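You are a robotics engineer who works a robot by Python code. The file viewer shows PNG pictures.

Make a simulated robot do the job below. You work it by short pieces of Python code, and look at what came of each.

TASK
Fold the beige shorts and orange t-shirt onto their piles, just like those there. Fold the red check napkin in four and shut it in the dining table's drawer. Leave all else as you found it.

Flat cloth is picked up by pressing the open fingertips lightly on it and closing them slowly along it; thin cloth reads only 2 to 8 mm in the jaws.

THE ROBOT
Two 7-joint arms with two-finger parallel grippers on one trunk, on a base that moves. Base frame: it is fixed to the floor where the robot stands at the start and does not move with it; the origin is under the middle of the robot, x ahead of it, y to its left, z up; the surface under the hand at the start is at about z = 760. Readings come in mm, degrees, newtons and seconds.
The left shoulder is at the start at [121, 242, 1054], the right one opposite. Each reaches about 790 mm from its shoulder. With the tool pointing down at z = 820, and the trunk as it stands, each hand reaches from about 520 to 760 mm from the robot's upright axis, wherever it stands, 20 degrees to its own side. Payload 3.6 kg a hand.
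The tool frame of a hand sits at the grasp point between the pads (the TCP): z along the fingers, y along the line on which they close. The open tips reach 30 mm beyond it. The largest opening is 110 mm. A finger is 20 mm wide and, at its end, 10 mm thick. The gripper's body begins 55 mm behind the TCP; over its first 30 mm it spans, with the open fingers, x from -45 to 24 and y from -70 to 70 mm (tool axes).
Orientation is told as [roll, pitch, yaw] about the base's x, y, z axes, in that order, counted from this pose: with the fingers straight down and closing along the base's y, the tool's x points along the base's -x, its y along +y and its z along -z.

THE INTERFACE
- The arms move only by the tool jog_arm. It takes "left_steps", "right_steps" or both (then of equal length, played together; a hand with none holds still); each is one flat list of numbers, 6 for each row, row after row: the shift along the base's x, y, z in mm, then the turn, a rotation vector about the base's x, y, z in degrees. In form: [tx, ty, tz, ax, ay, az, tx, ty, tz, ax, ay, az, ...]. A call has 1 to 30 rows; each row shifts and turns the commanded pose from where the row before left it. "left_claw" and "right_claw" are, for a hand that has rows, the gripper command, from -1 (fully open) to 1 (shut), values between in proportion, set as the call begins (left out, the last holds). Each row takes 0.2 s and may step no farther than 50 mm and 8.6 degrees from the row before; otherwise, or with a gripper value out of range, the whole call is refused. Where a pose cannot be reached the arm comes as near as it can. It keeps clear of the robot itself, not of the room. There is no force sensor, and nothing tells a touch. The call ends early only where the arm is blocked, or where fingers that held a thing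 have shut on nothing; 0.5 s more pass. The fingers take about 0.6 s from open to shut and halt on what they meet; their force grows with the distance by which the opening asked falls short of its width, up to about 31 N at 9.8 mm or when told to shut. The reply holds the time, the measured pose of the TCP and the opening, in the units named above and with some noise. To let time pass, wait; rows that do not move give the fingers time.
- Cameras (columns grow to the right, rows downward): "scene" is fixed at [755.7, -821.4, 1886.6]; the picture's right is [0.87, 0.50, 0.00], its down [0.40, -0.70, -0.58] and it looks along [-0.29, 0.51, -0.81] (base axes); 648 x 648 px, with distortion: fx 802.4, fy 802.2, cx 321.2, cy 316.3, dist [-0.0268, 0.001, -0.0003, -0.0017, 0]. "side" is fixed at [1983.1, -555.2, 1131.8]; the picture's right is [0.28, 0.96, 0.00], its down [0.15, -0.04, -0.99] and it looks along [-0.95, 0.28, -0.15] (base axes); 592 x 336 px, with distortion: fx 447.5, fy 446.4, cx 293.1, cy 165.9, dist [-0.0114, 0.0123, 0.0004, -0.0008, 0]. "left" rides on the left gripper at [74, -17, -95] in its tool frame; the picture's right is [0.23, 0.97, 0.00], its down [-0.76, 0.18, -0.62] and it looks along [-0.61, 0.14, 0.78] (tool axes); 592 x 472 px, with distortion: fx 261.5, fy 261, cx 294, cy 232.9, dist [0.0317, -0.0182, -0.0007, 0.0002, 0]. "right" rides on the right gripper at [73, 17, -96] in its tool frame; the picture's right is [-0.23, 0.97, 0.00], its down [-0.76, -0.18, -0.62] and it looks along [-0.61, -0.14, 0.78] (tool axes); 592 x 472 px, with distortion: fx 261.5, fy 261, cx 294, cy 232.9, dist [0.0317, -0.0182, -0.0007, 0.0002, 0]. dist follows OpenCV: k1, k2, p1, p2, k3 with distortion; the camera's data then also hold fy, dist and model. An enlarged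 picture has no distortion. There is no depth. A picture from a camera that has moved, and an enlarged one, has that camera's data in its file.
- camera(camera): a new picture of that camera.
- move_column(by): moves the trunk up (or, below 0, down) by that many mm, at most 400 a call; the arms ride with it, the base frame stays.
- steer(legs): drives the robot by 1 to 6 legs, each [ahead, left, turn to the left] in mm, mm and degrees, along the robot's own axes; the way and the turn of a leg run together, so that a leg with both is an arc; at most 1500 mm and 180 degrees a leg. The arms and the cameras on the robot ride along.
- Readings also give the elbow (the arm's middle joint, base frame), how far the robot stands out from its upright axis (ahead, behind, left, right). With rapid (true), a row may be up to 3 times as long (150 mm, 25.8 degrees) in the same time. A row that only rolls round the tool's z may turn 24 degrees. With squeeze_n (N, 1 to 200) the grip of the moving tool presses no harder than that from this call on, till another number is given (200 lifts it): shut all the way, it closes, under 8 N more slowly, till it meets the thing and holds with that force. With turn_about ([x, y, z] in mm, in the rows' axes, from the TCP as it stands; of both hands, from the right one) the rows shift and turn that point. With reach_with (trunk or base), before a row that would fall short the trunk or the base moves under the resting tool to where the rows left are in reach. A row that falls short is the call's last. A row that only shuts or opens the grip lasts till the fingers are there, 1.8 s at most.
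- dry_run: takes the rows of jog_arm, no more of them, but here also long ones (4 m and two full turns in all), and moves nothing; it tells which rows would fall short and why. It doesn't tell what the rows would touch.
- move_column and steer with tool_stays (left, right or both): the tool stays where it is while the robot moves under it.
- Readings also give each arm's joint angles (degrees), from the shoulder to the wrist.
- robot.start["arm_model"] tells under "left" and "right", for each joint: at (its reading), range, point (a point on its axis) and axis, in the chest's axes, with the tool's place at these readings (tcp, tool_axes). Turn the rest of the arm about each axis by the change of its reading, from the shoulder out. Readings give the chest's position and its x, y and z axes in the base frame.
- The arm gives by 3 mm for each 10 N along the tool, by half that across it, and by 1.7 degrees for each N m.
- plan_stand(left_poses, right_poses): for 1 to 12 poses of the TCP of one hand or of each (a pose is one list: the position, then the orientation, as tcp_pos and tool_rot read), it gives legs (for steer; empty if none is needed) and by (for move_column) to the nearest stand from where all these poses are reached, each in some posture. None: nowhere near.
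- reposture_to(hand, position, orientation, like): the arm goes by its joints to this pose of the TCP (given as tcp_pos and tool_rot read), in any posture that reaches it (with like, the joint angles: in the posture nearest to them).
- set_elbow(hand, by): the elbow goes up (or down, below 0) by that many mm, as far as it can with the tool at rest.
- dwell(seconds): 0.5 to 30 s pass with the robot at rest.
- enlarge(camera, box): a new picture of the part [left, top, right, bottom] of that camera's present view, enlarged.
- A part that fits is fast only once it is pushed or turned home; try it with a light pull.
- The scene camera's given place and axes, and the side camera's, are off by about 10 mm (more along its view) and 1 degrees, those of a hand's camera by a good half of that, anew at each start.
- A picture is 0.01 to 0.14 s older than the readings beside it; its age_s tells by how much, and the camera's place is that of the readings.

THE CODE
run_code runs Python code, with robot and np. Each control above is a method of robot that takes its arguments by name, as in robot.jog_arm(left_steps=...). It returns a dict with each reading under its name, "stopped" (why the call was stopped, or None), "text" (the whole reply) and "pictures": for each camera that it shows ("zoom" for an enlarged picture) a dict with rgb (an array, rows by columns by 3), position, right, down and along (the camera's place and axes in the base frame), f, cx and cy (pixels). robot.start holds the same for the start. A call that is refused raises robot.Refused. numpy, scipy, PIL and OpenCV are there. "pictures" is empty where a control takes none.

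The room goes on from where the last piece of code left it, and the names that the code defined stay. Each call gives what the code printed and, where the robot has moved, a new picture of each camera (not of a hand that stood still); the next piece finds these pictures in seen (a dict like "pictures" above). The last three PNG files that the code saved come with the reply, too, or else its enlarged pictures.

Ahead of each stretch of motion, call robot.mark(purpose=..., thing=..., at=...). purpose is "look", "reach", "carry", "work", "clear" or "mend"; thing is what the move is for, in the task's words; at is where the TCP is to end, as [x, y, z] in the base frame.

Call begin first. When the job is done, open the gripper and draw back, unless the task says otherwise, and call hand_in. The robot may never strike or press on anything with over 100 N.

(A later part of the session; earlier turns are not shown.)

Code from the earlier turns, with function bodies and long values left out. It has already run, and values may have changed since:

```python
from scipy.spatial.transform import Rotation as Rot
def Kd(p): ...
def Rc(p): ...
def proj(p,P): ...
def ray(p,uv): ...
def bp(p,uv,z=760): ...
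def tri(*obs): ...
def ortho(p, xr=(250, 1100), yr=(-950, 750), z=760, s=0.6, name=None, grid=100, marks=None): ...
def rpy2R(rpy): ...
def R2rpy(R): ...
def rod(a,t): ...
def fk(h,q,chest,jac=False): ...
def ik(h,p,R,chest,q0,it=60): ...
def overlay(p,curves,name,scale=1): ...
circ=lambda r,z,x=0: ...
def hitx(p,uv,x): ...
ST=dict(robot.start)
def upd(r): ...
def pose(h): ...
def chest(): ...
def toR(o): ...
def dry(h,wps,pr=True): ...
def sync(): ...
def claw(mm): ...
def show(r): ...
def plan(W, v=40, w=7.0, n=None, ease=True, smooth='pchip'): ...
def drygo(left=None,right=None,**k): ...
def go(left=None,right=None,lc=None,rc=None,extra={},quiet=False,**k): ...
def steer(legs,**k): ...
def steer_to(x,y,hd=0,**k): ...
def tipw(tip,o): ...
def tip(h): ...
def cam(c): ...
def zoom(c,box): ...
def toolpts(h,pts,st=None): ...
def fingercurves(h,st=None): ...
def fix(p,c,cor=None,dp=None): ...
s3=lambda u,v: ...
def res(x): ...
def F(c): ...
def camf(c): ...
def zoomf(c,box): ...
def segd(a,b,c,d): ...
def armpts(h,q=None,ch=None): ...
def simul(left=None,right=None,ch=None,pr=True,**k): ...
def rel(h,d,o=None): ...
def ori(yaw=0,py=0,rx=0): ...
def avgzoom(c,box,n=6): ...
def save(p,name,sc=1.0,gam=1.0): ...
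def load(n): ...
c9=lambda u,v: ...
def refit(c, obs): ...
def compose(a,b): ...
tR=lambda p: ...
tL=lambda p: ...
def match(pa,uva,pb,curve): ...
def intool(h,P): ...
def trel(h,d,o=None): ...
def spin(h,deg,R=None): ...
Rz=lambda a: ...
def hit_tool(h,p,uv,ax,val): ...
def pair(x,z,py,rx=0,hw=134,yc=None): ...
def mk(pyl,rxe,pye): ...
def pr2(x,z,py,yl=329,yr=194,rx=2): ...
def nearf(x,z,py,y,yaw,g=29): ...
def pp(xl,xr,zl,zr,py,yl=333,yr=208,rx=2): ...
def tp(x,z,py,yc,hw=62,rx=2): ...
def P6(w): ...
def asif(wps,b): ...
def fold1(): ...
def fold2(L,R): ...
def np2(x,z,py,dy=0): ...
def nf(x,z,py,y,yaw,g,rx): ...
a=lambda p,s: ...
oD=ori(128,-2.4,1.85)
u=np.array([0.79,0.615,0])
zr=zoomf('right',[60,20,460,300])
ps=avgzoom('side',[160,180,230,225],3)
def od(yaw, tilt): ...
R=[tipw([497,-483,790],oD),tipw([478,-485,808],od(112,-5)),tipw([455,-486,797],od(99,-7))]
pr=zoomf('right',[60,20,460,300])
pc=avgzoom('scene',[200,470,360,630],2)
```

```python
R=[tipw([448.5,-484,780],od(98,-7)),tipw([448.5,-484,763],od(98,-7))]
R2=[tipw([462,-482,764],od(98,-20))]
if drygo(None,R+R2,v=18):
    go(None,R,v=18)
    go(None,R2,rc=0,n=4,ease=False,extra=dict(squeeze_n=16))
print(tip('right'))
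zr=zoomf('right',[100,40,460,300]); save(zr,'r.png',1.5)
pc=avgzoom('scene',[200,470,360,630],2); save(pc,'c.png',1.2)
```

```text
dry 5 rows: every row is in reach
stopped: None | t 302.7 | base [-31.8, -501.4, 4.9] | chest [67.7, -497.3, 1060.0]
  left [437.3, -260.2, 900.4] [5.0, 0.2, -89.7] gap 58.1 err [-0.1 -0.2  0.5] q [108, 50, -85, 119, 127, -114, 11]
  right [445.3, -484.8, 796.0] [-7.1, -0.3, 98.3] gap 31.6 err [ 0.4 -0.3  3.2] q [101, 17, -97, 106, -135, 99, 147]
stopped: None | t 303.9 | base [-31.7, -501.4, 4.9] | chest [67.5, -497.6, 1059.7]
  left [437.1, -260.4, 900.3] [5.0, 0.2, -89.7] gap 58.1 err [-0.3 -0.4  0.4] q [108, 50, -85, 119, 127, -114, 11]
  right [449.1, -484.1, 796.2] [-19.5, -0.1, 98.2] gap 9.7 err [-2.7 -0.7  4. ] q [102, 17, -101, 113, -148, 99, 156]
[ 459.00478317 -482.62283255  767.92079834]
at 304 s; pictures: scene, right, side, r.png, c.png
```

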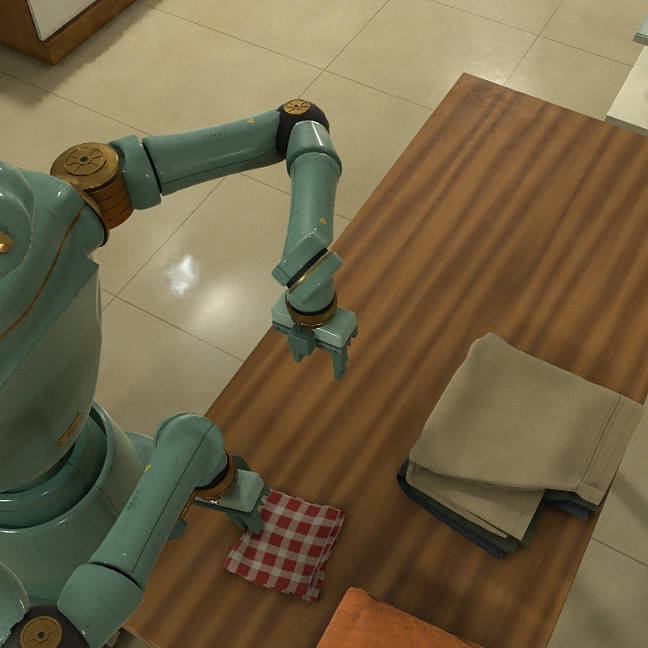

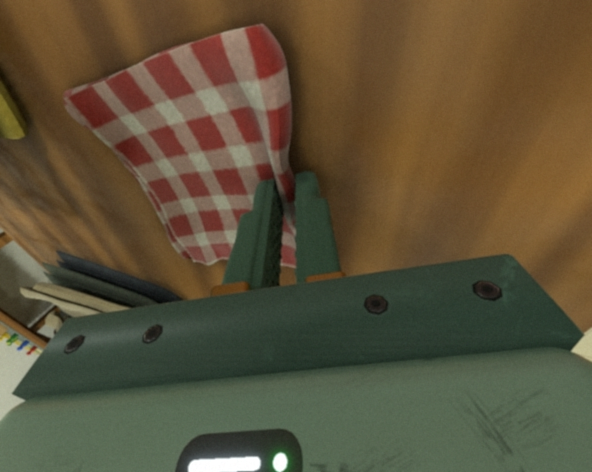

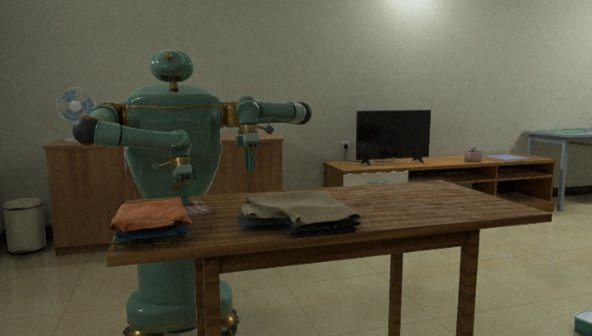

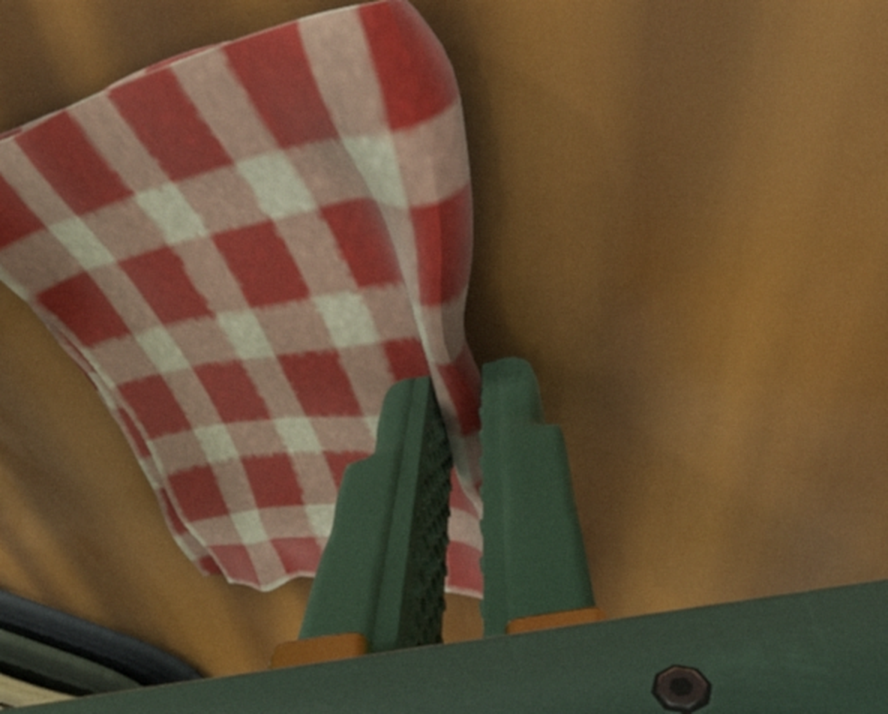

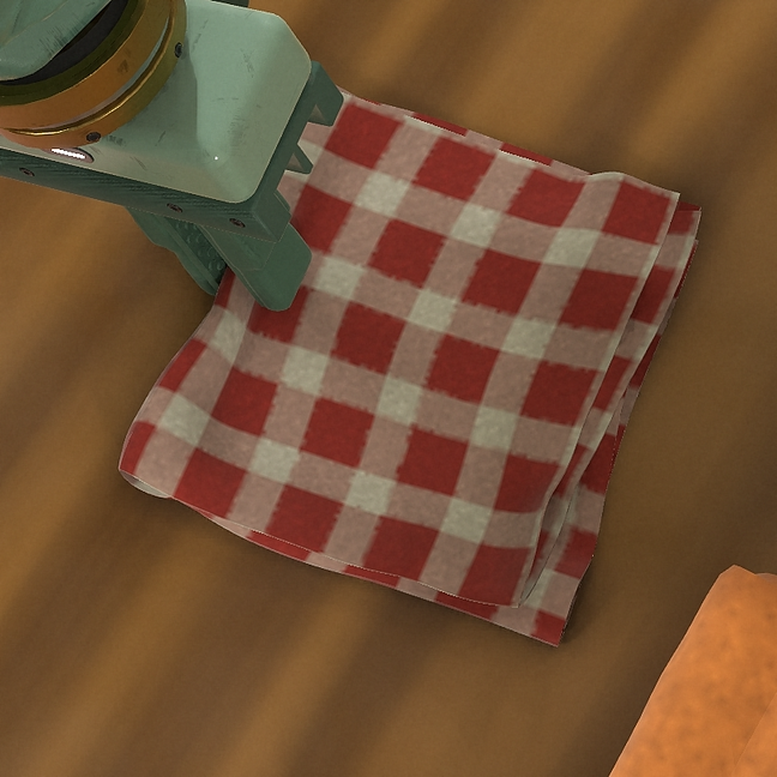

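```python
robot.mark(purpose='carry',thing='red check napkin to the drawer',at=[500,-470,945])
go(None,[rel('right',[-1,0,3])],rc=0,n=2,ease=False,extra=dict(squeeze_n=200))
R=[tipw([463,-482,800],od(98,-20)),tipw([480,-479,860],od(97,-12)),tipw([500,-476,915],od(95,0))]
if ST['right_gripper'] if 'right_gripper' in ST else True:
    pass
print({k:v for k,v in ST.items() if 'open' in k or 'gap' in k or 'grip' in k})
if drygo(None,R,v=28): go(None,R,v=28)
save(zoomf('right',[100,40,460,300]),'r.png',1.2)
ps=avgzoom('side',[140,120,250,230],3); save(ps,'s.png',1.5)
```

```text
stopped: None | t 304.6 | base [-31.7, -501.4, 4.9] | chest [68.1, -497.1, 1059.5]
  left [437.8, -260.1, 900.1] [4.9, 0.1, -89.7] gap 58.1 err [ 0.4 -0.1  0.2] q [108, 50, -85, 119, 127, -114, 11]
  right [449.3, -483.9, 795.9] [-19.5, 0.0, 98.3] gap 7.4 err [-1.5 -0.5  0.7] q [102, 17, -101, 114, -148, 99, 156]
{'left_finger_gap': 58.1, 'right_finger_gap': 7.4}
dry 7 rows: every row is in reach
stopped: None | t 306.4 | base [-31.8, -501.4, 4.9] | chest [68.5, -497.0, 1059.6]
  left [438.1, -259.9, 900.1] [4.9, 0.2, -89.7] gap 58.1 err [0.7 0.1 0.2] q [108, 50, -85, 119, 127, -114, 11]
  right [500.2, -476.1, 945.5] [0.0, -0.1, 95.0] gap 2.7 err [ 0.2 -0.1  0.5] q [117, 13, -89, 86, -118, 114, 126]
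at 307 s; pictures: scene, right, side, r.png, s.png
```

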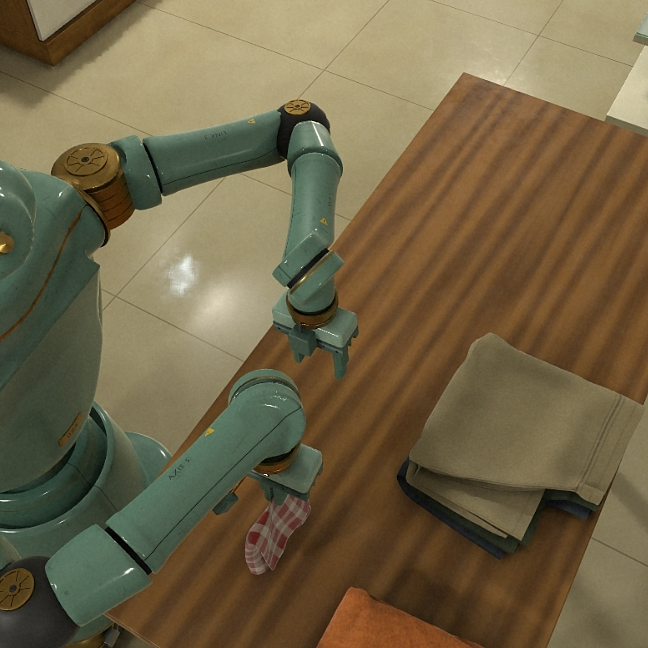

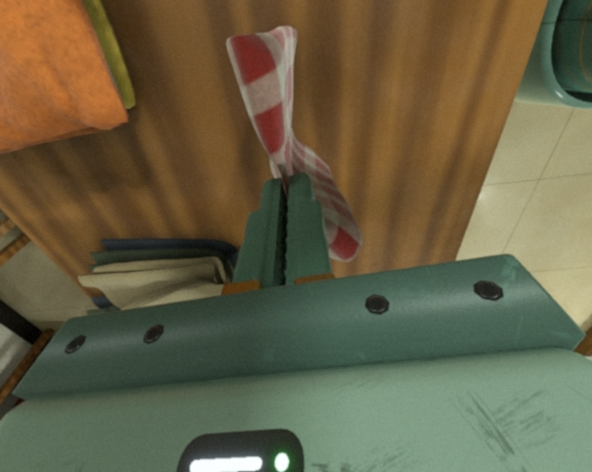

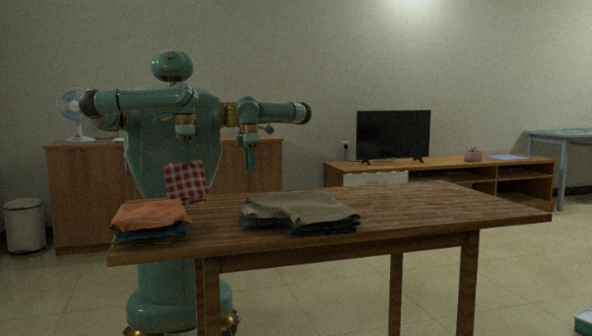

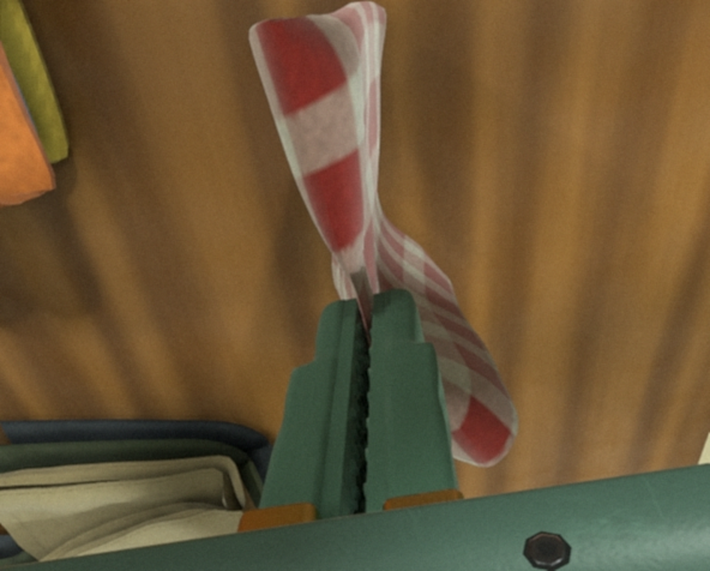

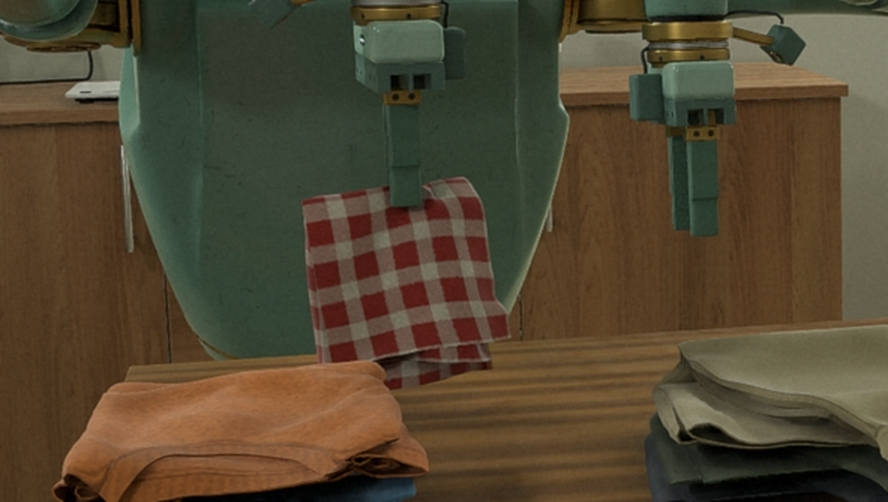

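```python
ps=avgzoom('side',[155,150,225,210],4); save(ps,'s.png',1.7)
pc=avgzoom('scene',[225,480,335,590],3); save(pc,'c.png',1.4)
print(tip('right'), proj(ps,np.array([tip('right'),tip('right')+[0,0,-100],tip('right')+[-30,0,-100]]))*1.7)
```

```text
[ 500.19543654 -476.04783939  915.50004569] [[476.60740906 131.14192493]
 [491.44661434 414.75088695]
 [485.76746966 397.67540385]]
at 308 s; pictures: s.png, c.png
```

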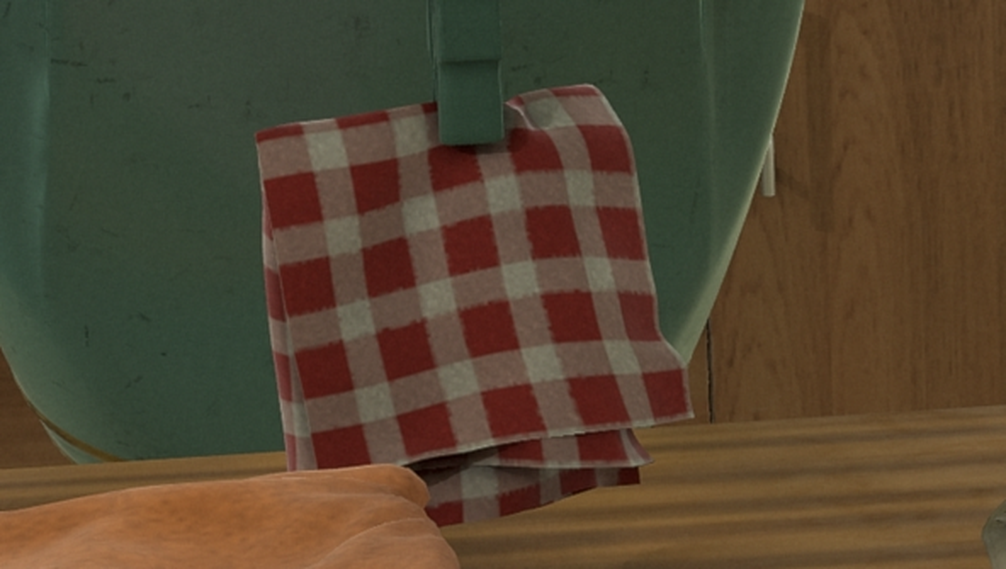

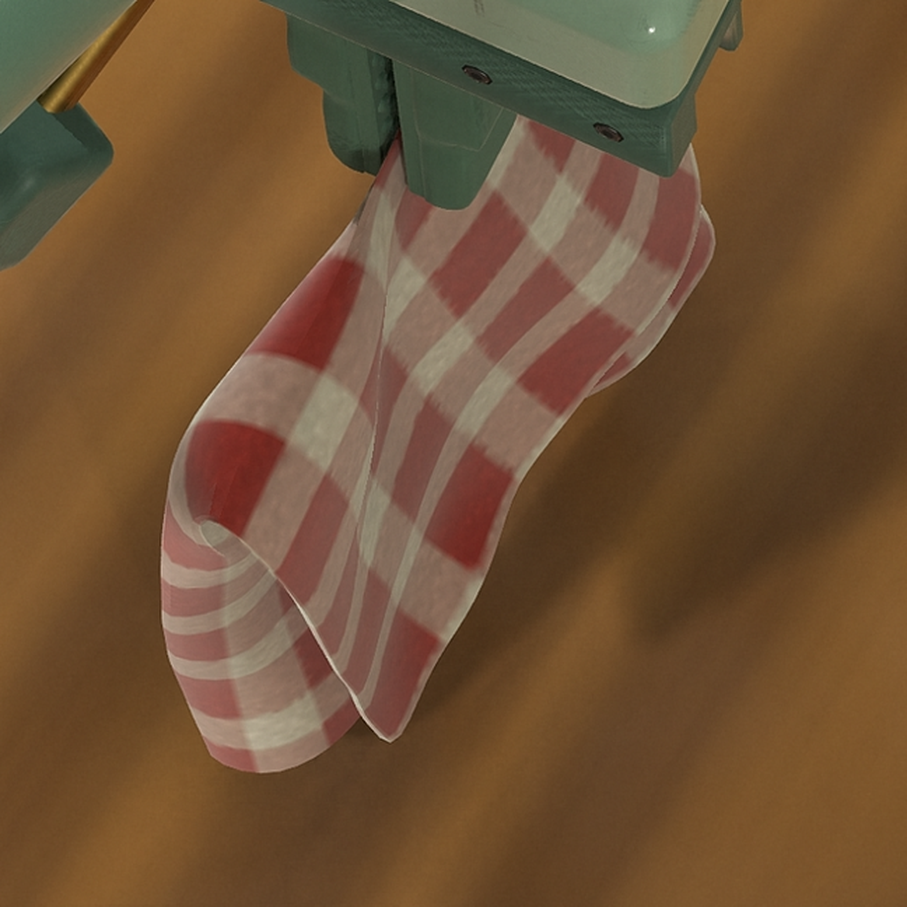

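```python
R=[tipw([440,-462,912],od(93,2)),tipw([428,-458,897],od(92,4)),tipw([455,-457,866],od(92,9)),tipw([500,-456,815],od(92,16)),tipw([534,-455,774],od(92,22))]
simul(None,R,v=22)
if drygo(None,R,v=22):
    robot.mark(purpose='mend',thing='red check napkin: even out the halves',at=[545,-455,802])
    go(None,R,v=22)
save(zoomf('right',[160,20,560,300]),'r.png',1.4)
pc=avgzoom('scene',[190,440,360,610],2); save(pc,'c.png',1.2)
ps=avgzoom('side',[160,165,240,225],3); save(ps,'s.png',1.5)
```

```text
[(220, [0]), (211, [0]), (204, [0]), (199, [0]), (197, [0]), (197, [0]), (199, [0]), (202, [0]), (207, [0]), (214, [0]), (222, [0]), (232, [0]), (237, [0])] [ 108.   50.  -85.  119.  127. -114.   11.] [ 101.   -7. -100.   37. -110.  118.   96.] elbows [ 269.  -16. 1064.] [ 406. -646. 1023.]
dry 13 rows: every row is in reach
stopped: None | t 311.3 | base [-31.8, -501.4, 4.9] | chest [68.4, -496.8, 1059.7]
  left [438.1, -259.8, 900.1] [4.9, 0.2, -89.7] gap 58.1 err [0.7 0.2 0.2] q [108, 50, -85, 119, 127, -114, 11]
  right [545.3, -455.0, 802.3] [22.1, 0.2, 92.1] gap 2.8 err [ 0.1 -0.4  0.5] q [102, -7, -100, 37, -110, 118, 96]
at 311 s; pictures: scene, right, side, r.png, c.png, s.png
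```

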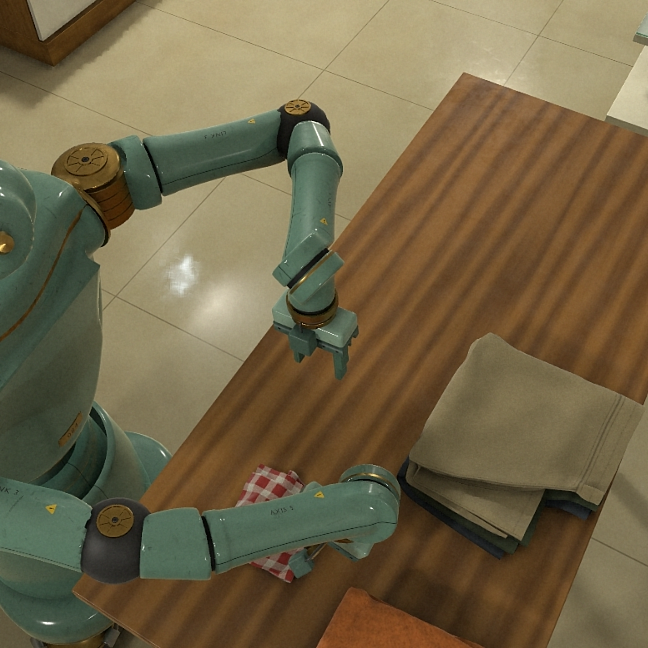

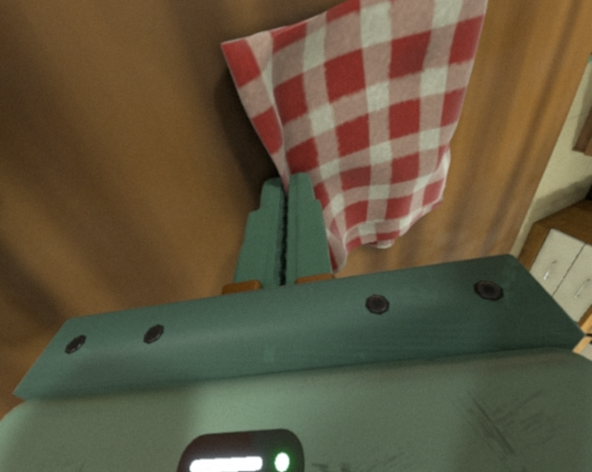

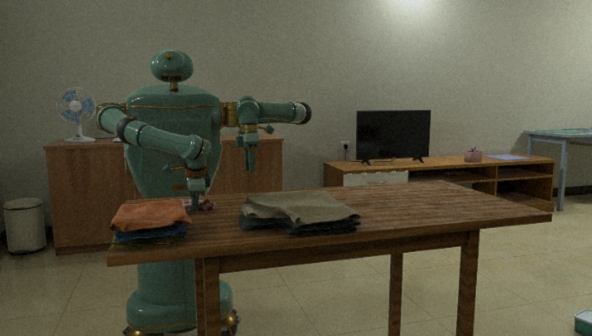

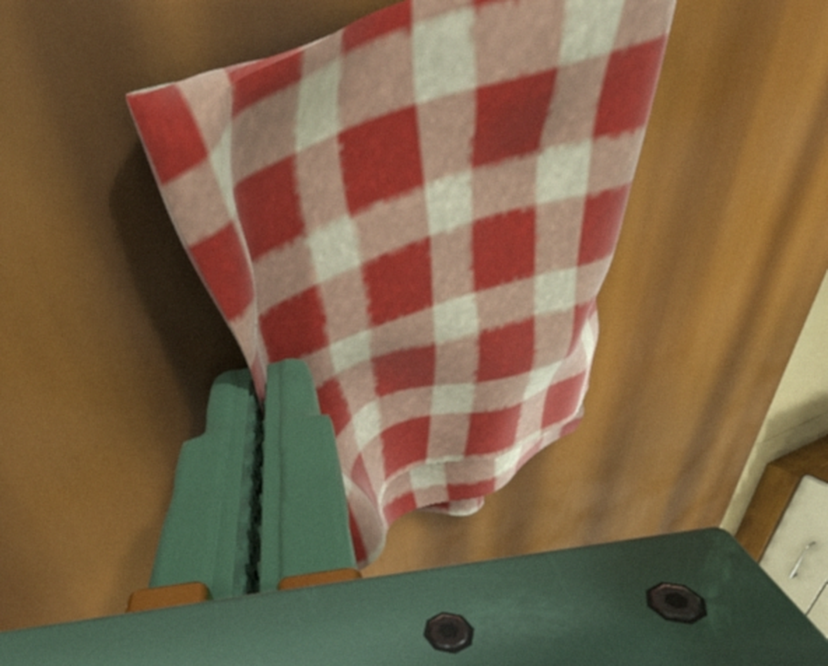

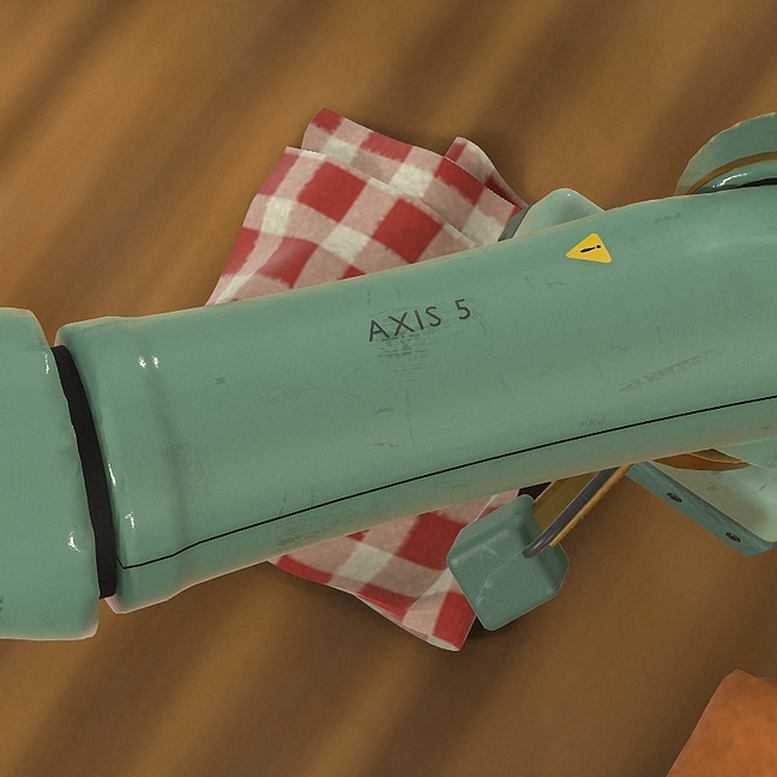

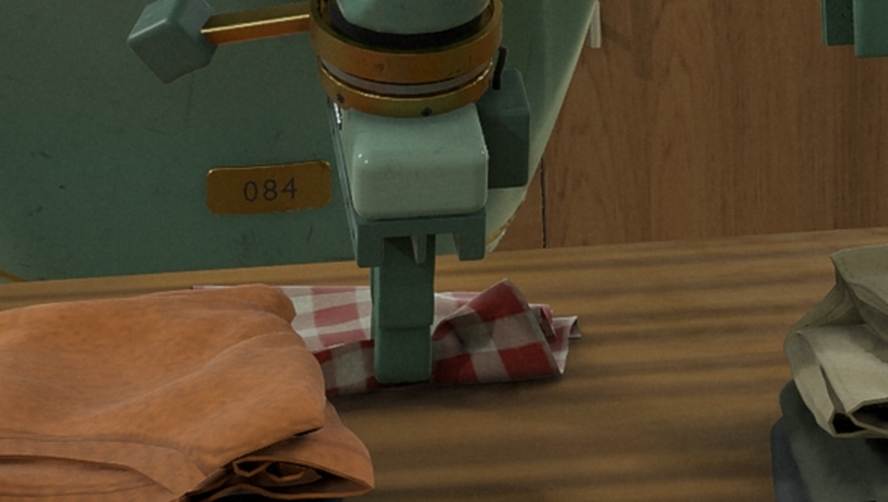

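```python
R=[tipw([541,-455,777],od(92,16)),tipw([548,-460,815],od(92,7))]
if drygo(None,R,v=18):
    go(None,R[:1],rc=34,n=2,ease=False,quiet=True)
    go(None,R[1:],v=18)
save(zoomf('right',[190,20,590,300]),'r.png',1.5)
pc=avgzoom('scene',[190,440,360,610],2); save(pc,'c.png',1.2)
ps=avgzoom('side',[165,180,235,225],3); save(ps,'s.png',1.6)
```

```text
dry 5 rows: every row is in reach
stopped: None | t 313.4 | base [-31.8, -501.4, 4.9] | chest [68.5, -497.0, 1059.6]
  left [438.1, -259.9, 899.9] [4.9, 0.1, -89.7] gap 58.1 err [0.7 0.1 0. ] q [108, 50, -85, 119, 127, -114, 11]
  right [551.7, -460.5, 844.8] [7.0, 0.3, 92.2] gap 33.7 err [ 0.  -0.6  0. ] q [107, 4, -96, 62, -115, 108, 116]
at 313 s; pictures: scene, right, side, r.png, c.png, s.png
```

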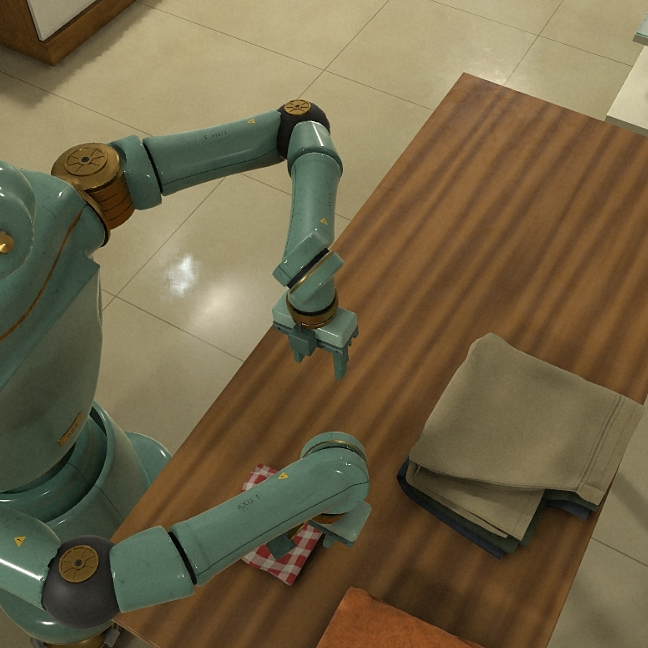

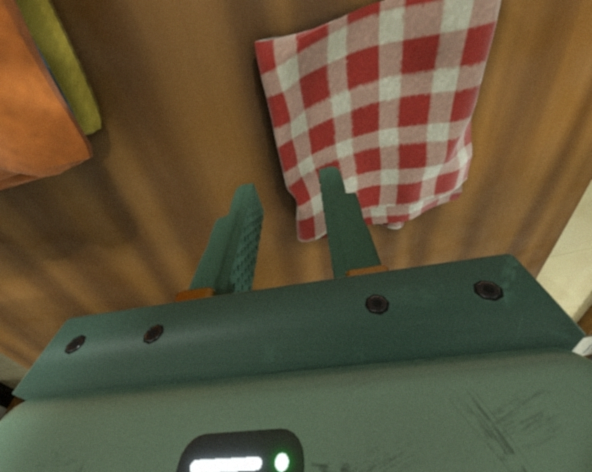

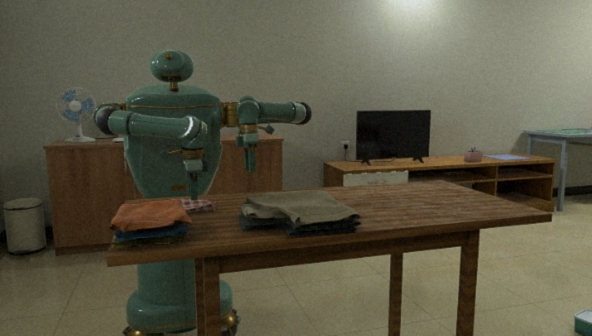

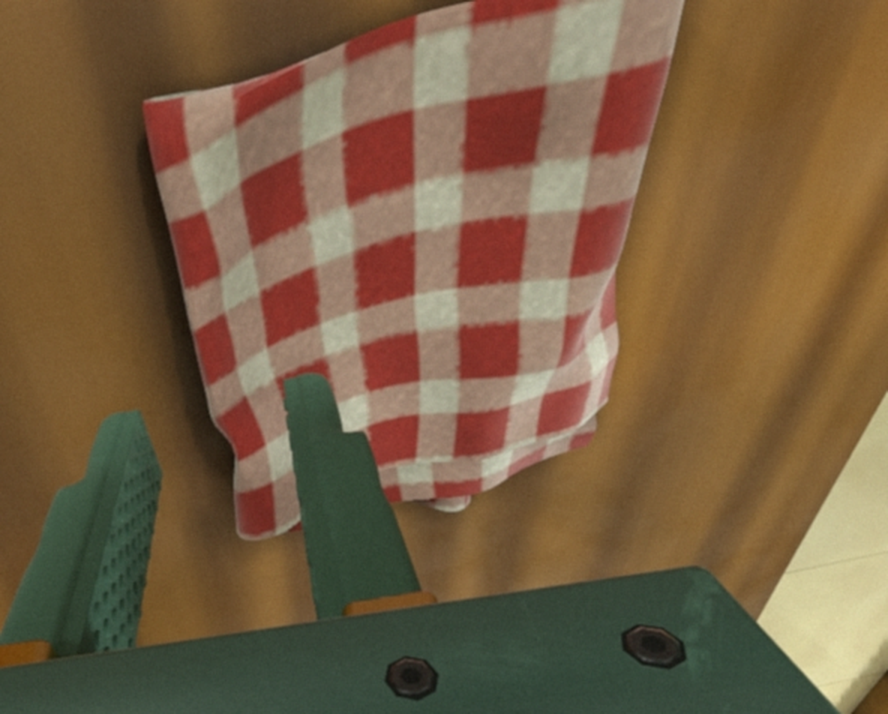

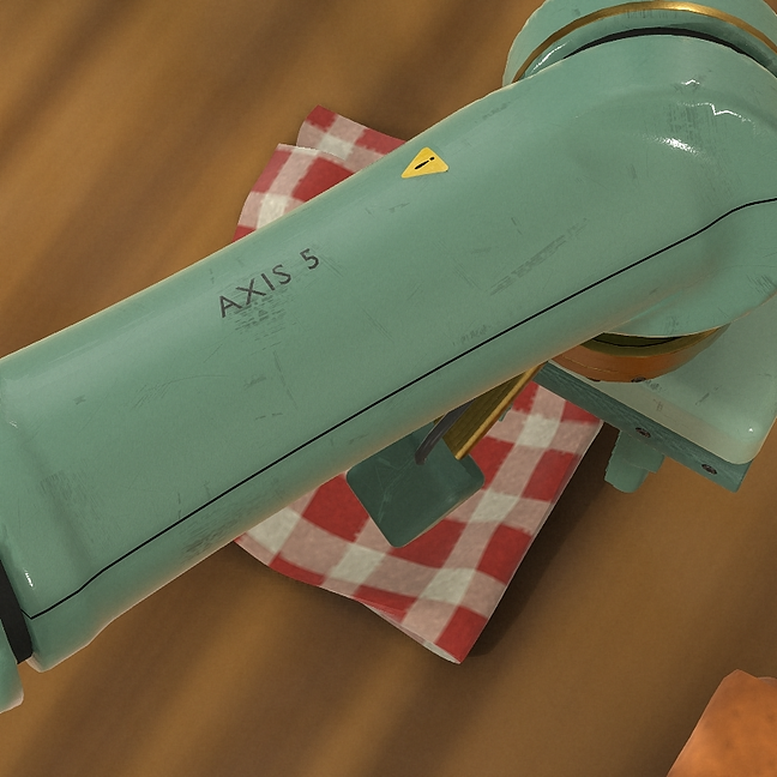

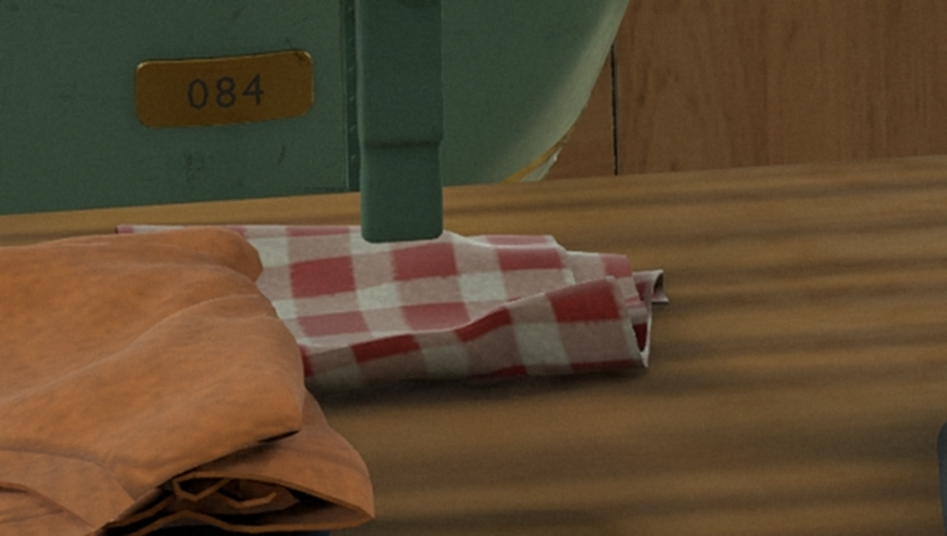

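```python
pr=camf('right'); 
ortho(zoomf('right',[220,0,540,260]),xr=(370,580),yr=(-560,-350),s=4,name='r.png',grid=10,z=770)
ortho(pc,xr=(370,580),yr=(-560,-350),s=4,name='o1.png',grid=10,z=770)
```

```text
at 313 s; pictures: r.png, o1.png
```

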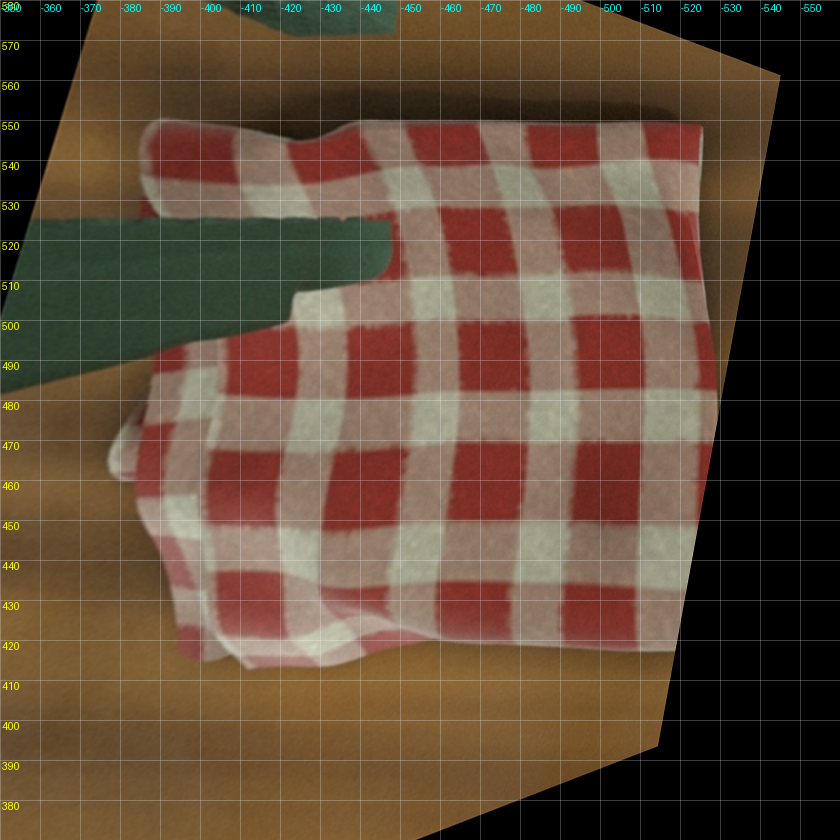

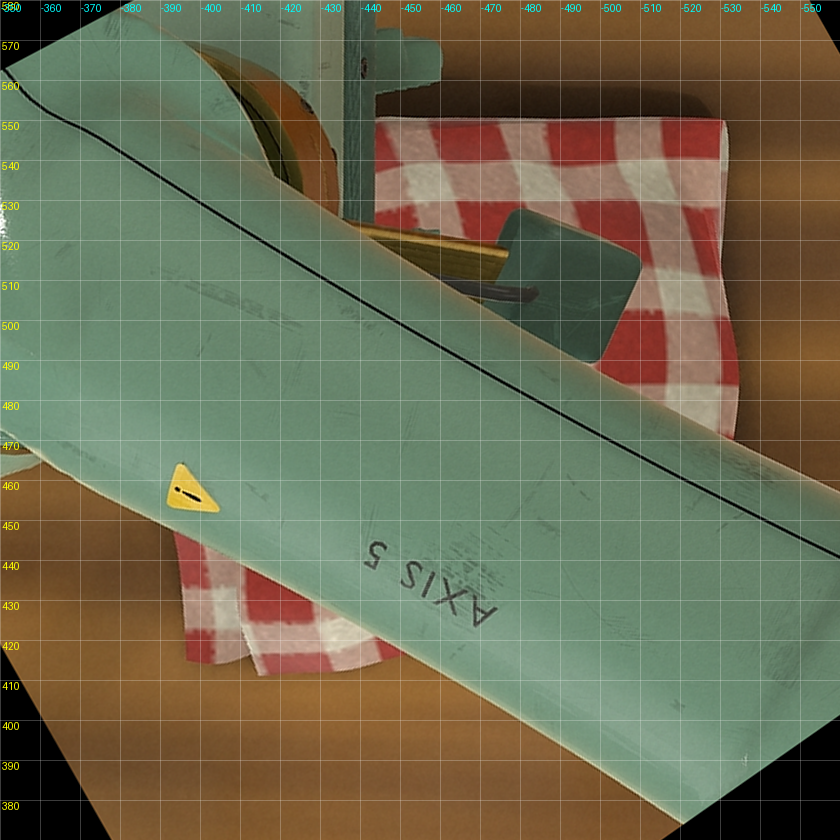

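```python
R=[tipw([541,-461,785],od(90,7)),tipw([537.5,-461,763.5],od(90,7))]
R2=[tipw([525,-461,765],od(90,19))]
if drygo(None,R+R2,v=18):
    robot.mark(purpose='mend',thing='red check napkin: take the fold again',at=[535,-461,794])
    go(None,R,v=18)
    go(None,R2,rc=0,n=4,ease=False,extra=dict(squeeze_n=16))
    go(None,[rel('right',[1,0,3])],rc=0,n=1,ease=False,extra=dict(squeeze_n=200))
save(zoomf('right',[190,20,590,300]),'r.png',1.5)
ps=avgzoom('side',[165,180,235,225],3); save(ps,'s.png',1.6)
```

```text
dry 6 rows: every row is in reach
stopped: None | t 314.6 | base [-31.8, -501.4, 4.9] | chest [67.4, -497.5, 1059.7]
  left [437.2, -260.2, 900.7] [5.0, 0.2, -89.7] gap 58.1 err [-0.2 -0.2  0.8] q [108, 50, -85, 119, 127, -114, 11]
  right [541.8, -461.5, 796.5] [6.4, 0.0, 89.9] gap 33.7 err [ 0.6 -0.5  3.2] q [102, 5, -96, 65, -118, 103, 123]
stopped: None | t 315.9 | base [-31.8, -501.4, 4.9] | chest [67.9, -497.5, 1059.4]
  left [437.5, -260.3, 900.3] [4.9, 0.2, -89.7] gap 58.1 err [ 0.1 -0.3  0.4] q [108, 50, -85, 119, 127, -114, 11]
  right [536.7, -461.5, 796.8] [18.5, 0.2, 89.9] gap 7.4 err [ 1.9 -0.5  3.4] q [101, 0, -97, 51, -111, 112, 109]
stopped: None | t 316.3 | base [-31.8, -501.4, 4.9] | chest [68.4, -497.2, 1059.2]
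  left [438.2, -260.0, 899.9] [4.9, 0.1, -89.7] gap 58.1 err [0.8 0.  0. ] q [108, 50, -85, 119, 127, -114, 11]
  right [536.5, -461.4, 796.2] [18.9, 0.3, 89.9] gap 2.9 err [ 0.7 -0.4 -0.2] q [101, 0, -97, 51, -111, 112, 109]
at 316 s; pictures: scene, right, side, r.png, s.png
```

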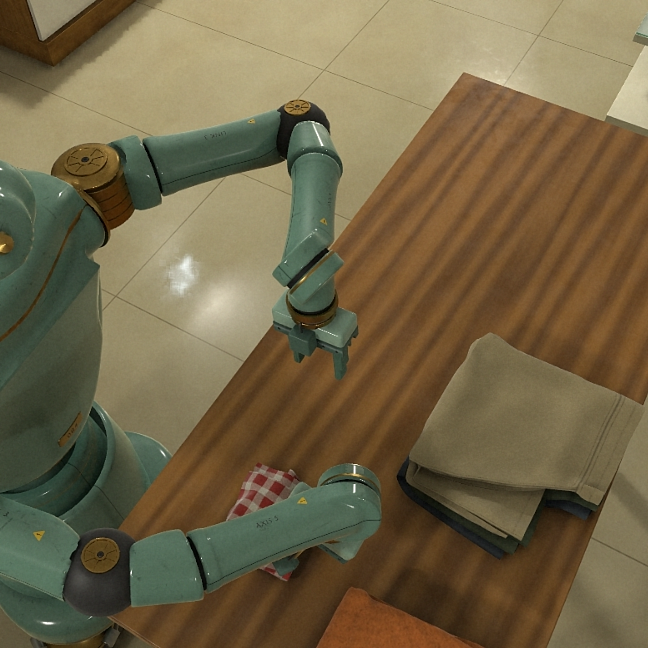

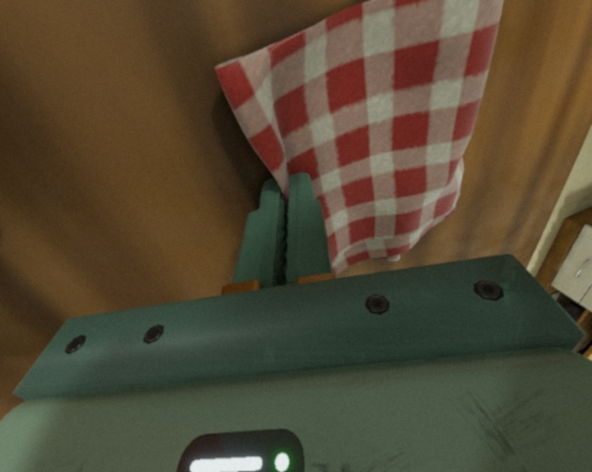

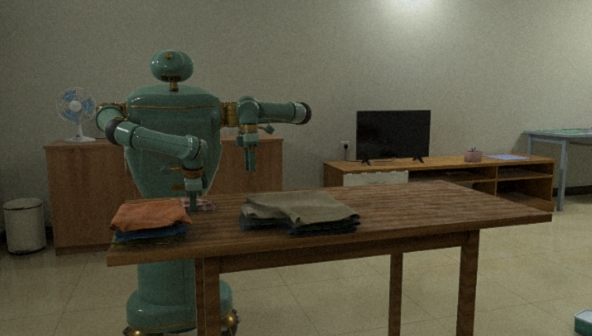

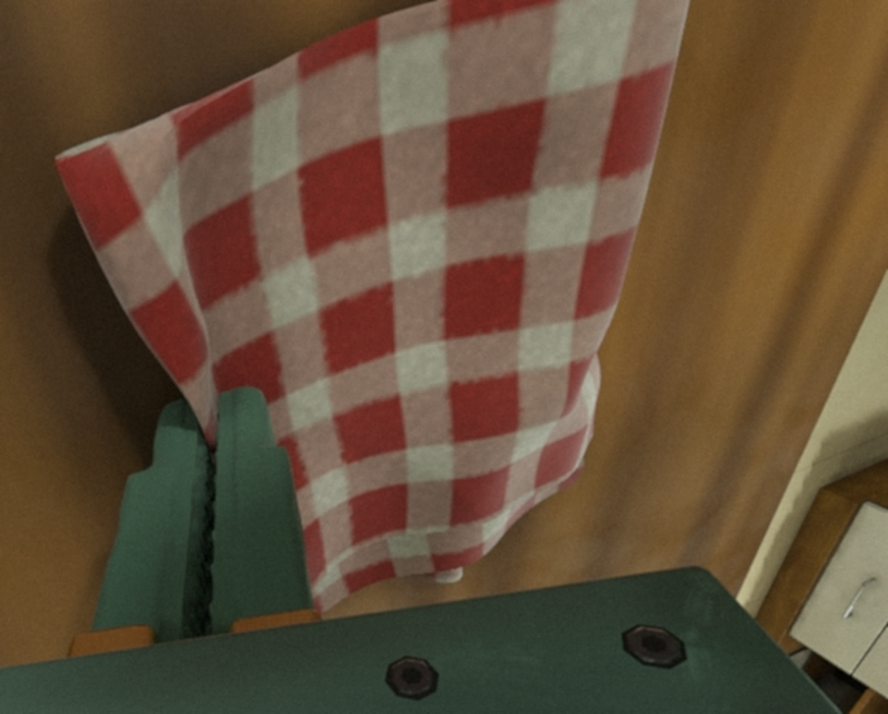

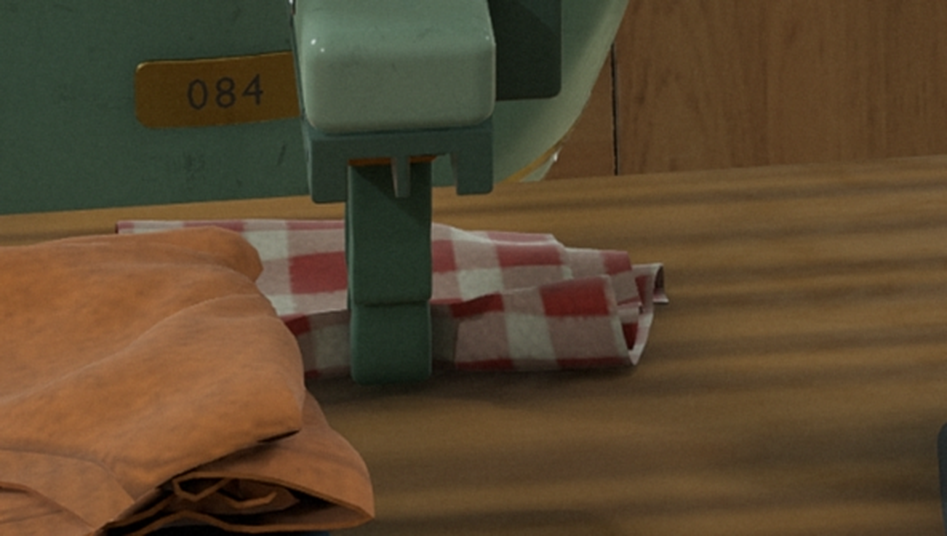

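```python
R=[tipw([526,-461,800],od(90,18)),tipw([515,-461,860],od(90,9)),tipw([495,-461,930],od(90,0))]
robot.mark(purpose='carry',thing='red check napkin to the drawer',at=[495,-461,960])
if drygo(None,R,v=28): go(None,R,v=28)
ps=avgzoom('side',[160,145,230,210],4); save(ps,'s.png',1.7)
pc=avgzoom('scene',[215,460,335,580],3); save(pc,'c.png',1.3)
save(zoomf('right',[140,0,500,300]),'r.png',1.3)
```

```text
dry 8 rows: every row is in reach
stopped: None | t 318.4 | base [-31.8, -501.4, 4.9] | chest [68.5, -497.3, 1059.3]
  left [438.3, -260.1, 899.9] [4.9, 0.1, -89.7] gap 58.1 err [ 0.9 -0.1  0. ] q [108, 50, -85, 119, 127, -114, 11]
  right [495.3, -462.6, 959.9] [0.0, -0.1, 89.8] gap 2.9 err [ 0.3 -1.6 -0.1] q [120, 11, -90, 84, -115, 115, 131]
at 320 s; pictures: scene, right, side, s.png, c.png, r.png
```

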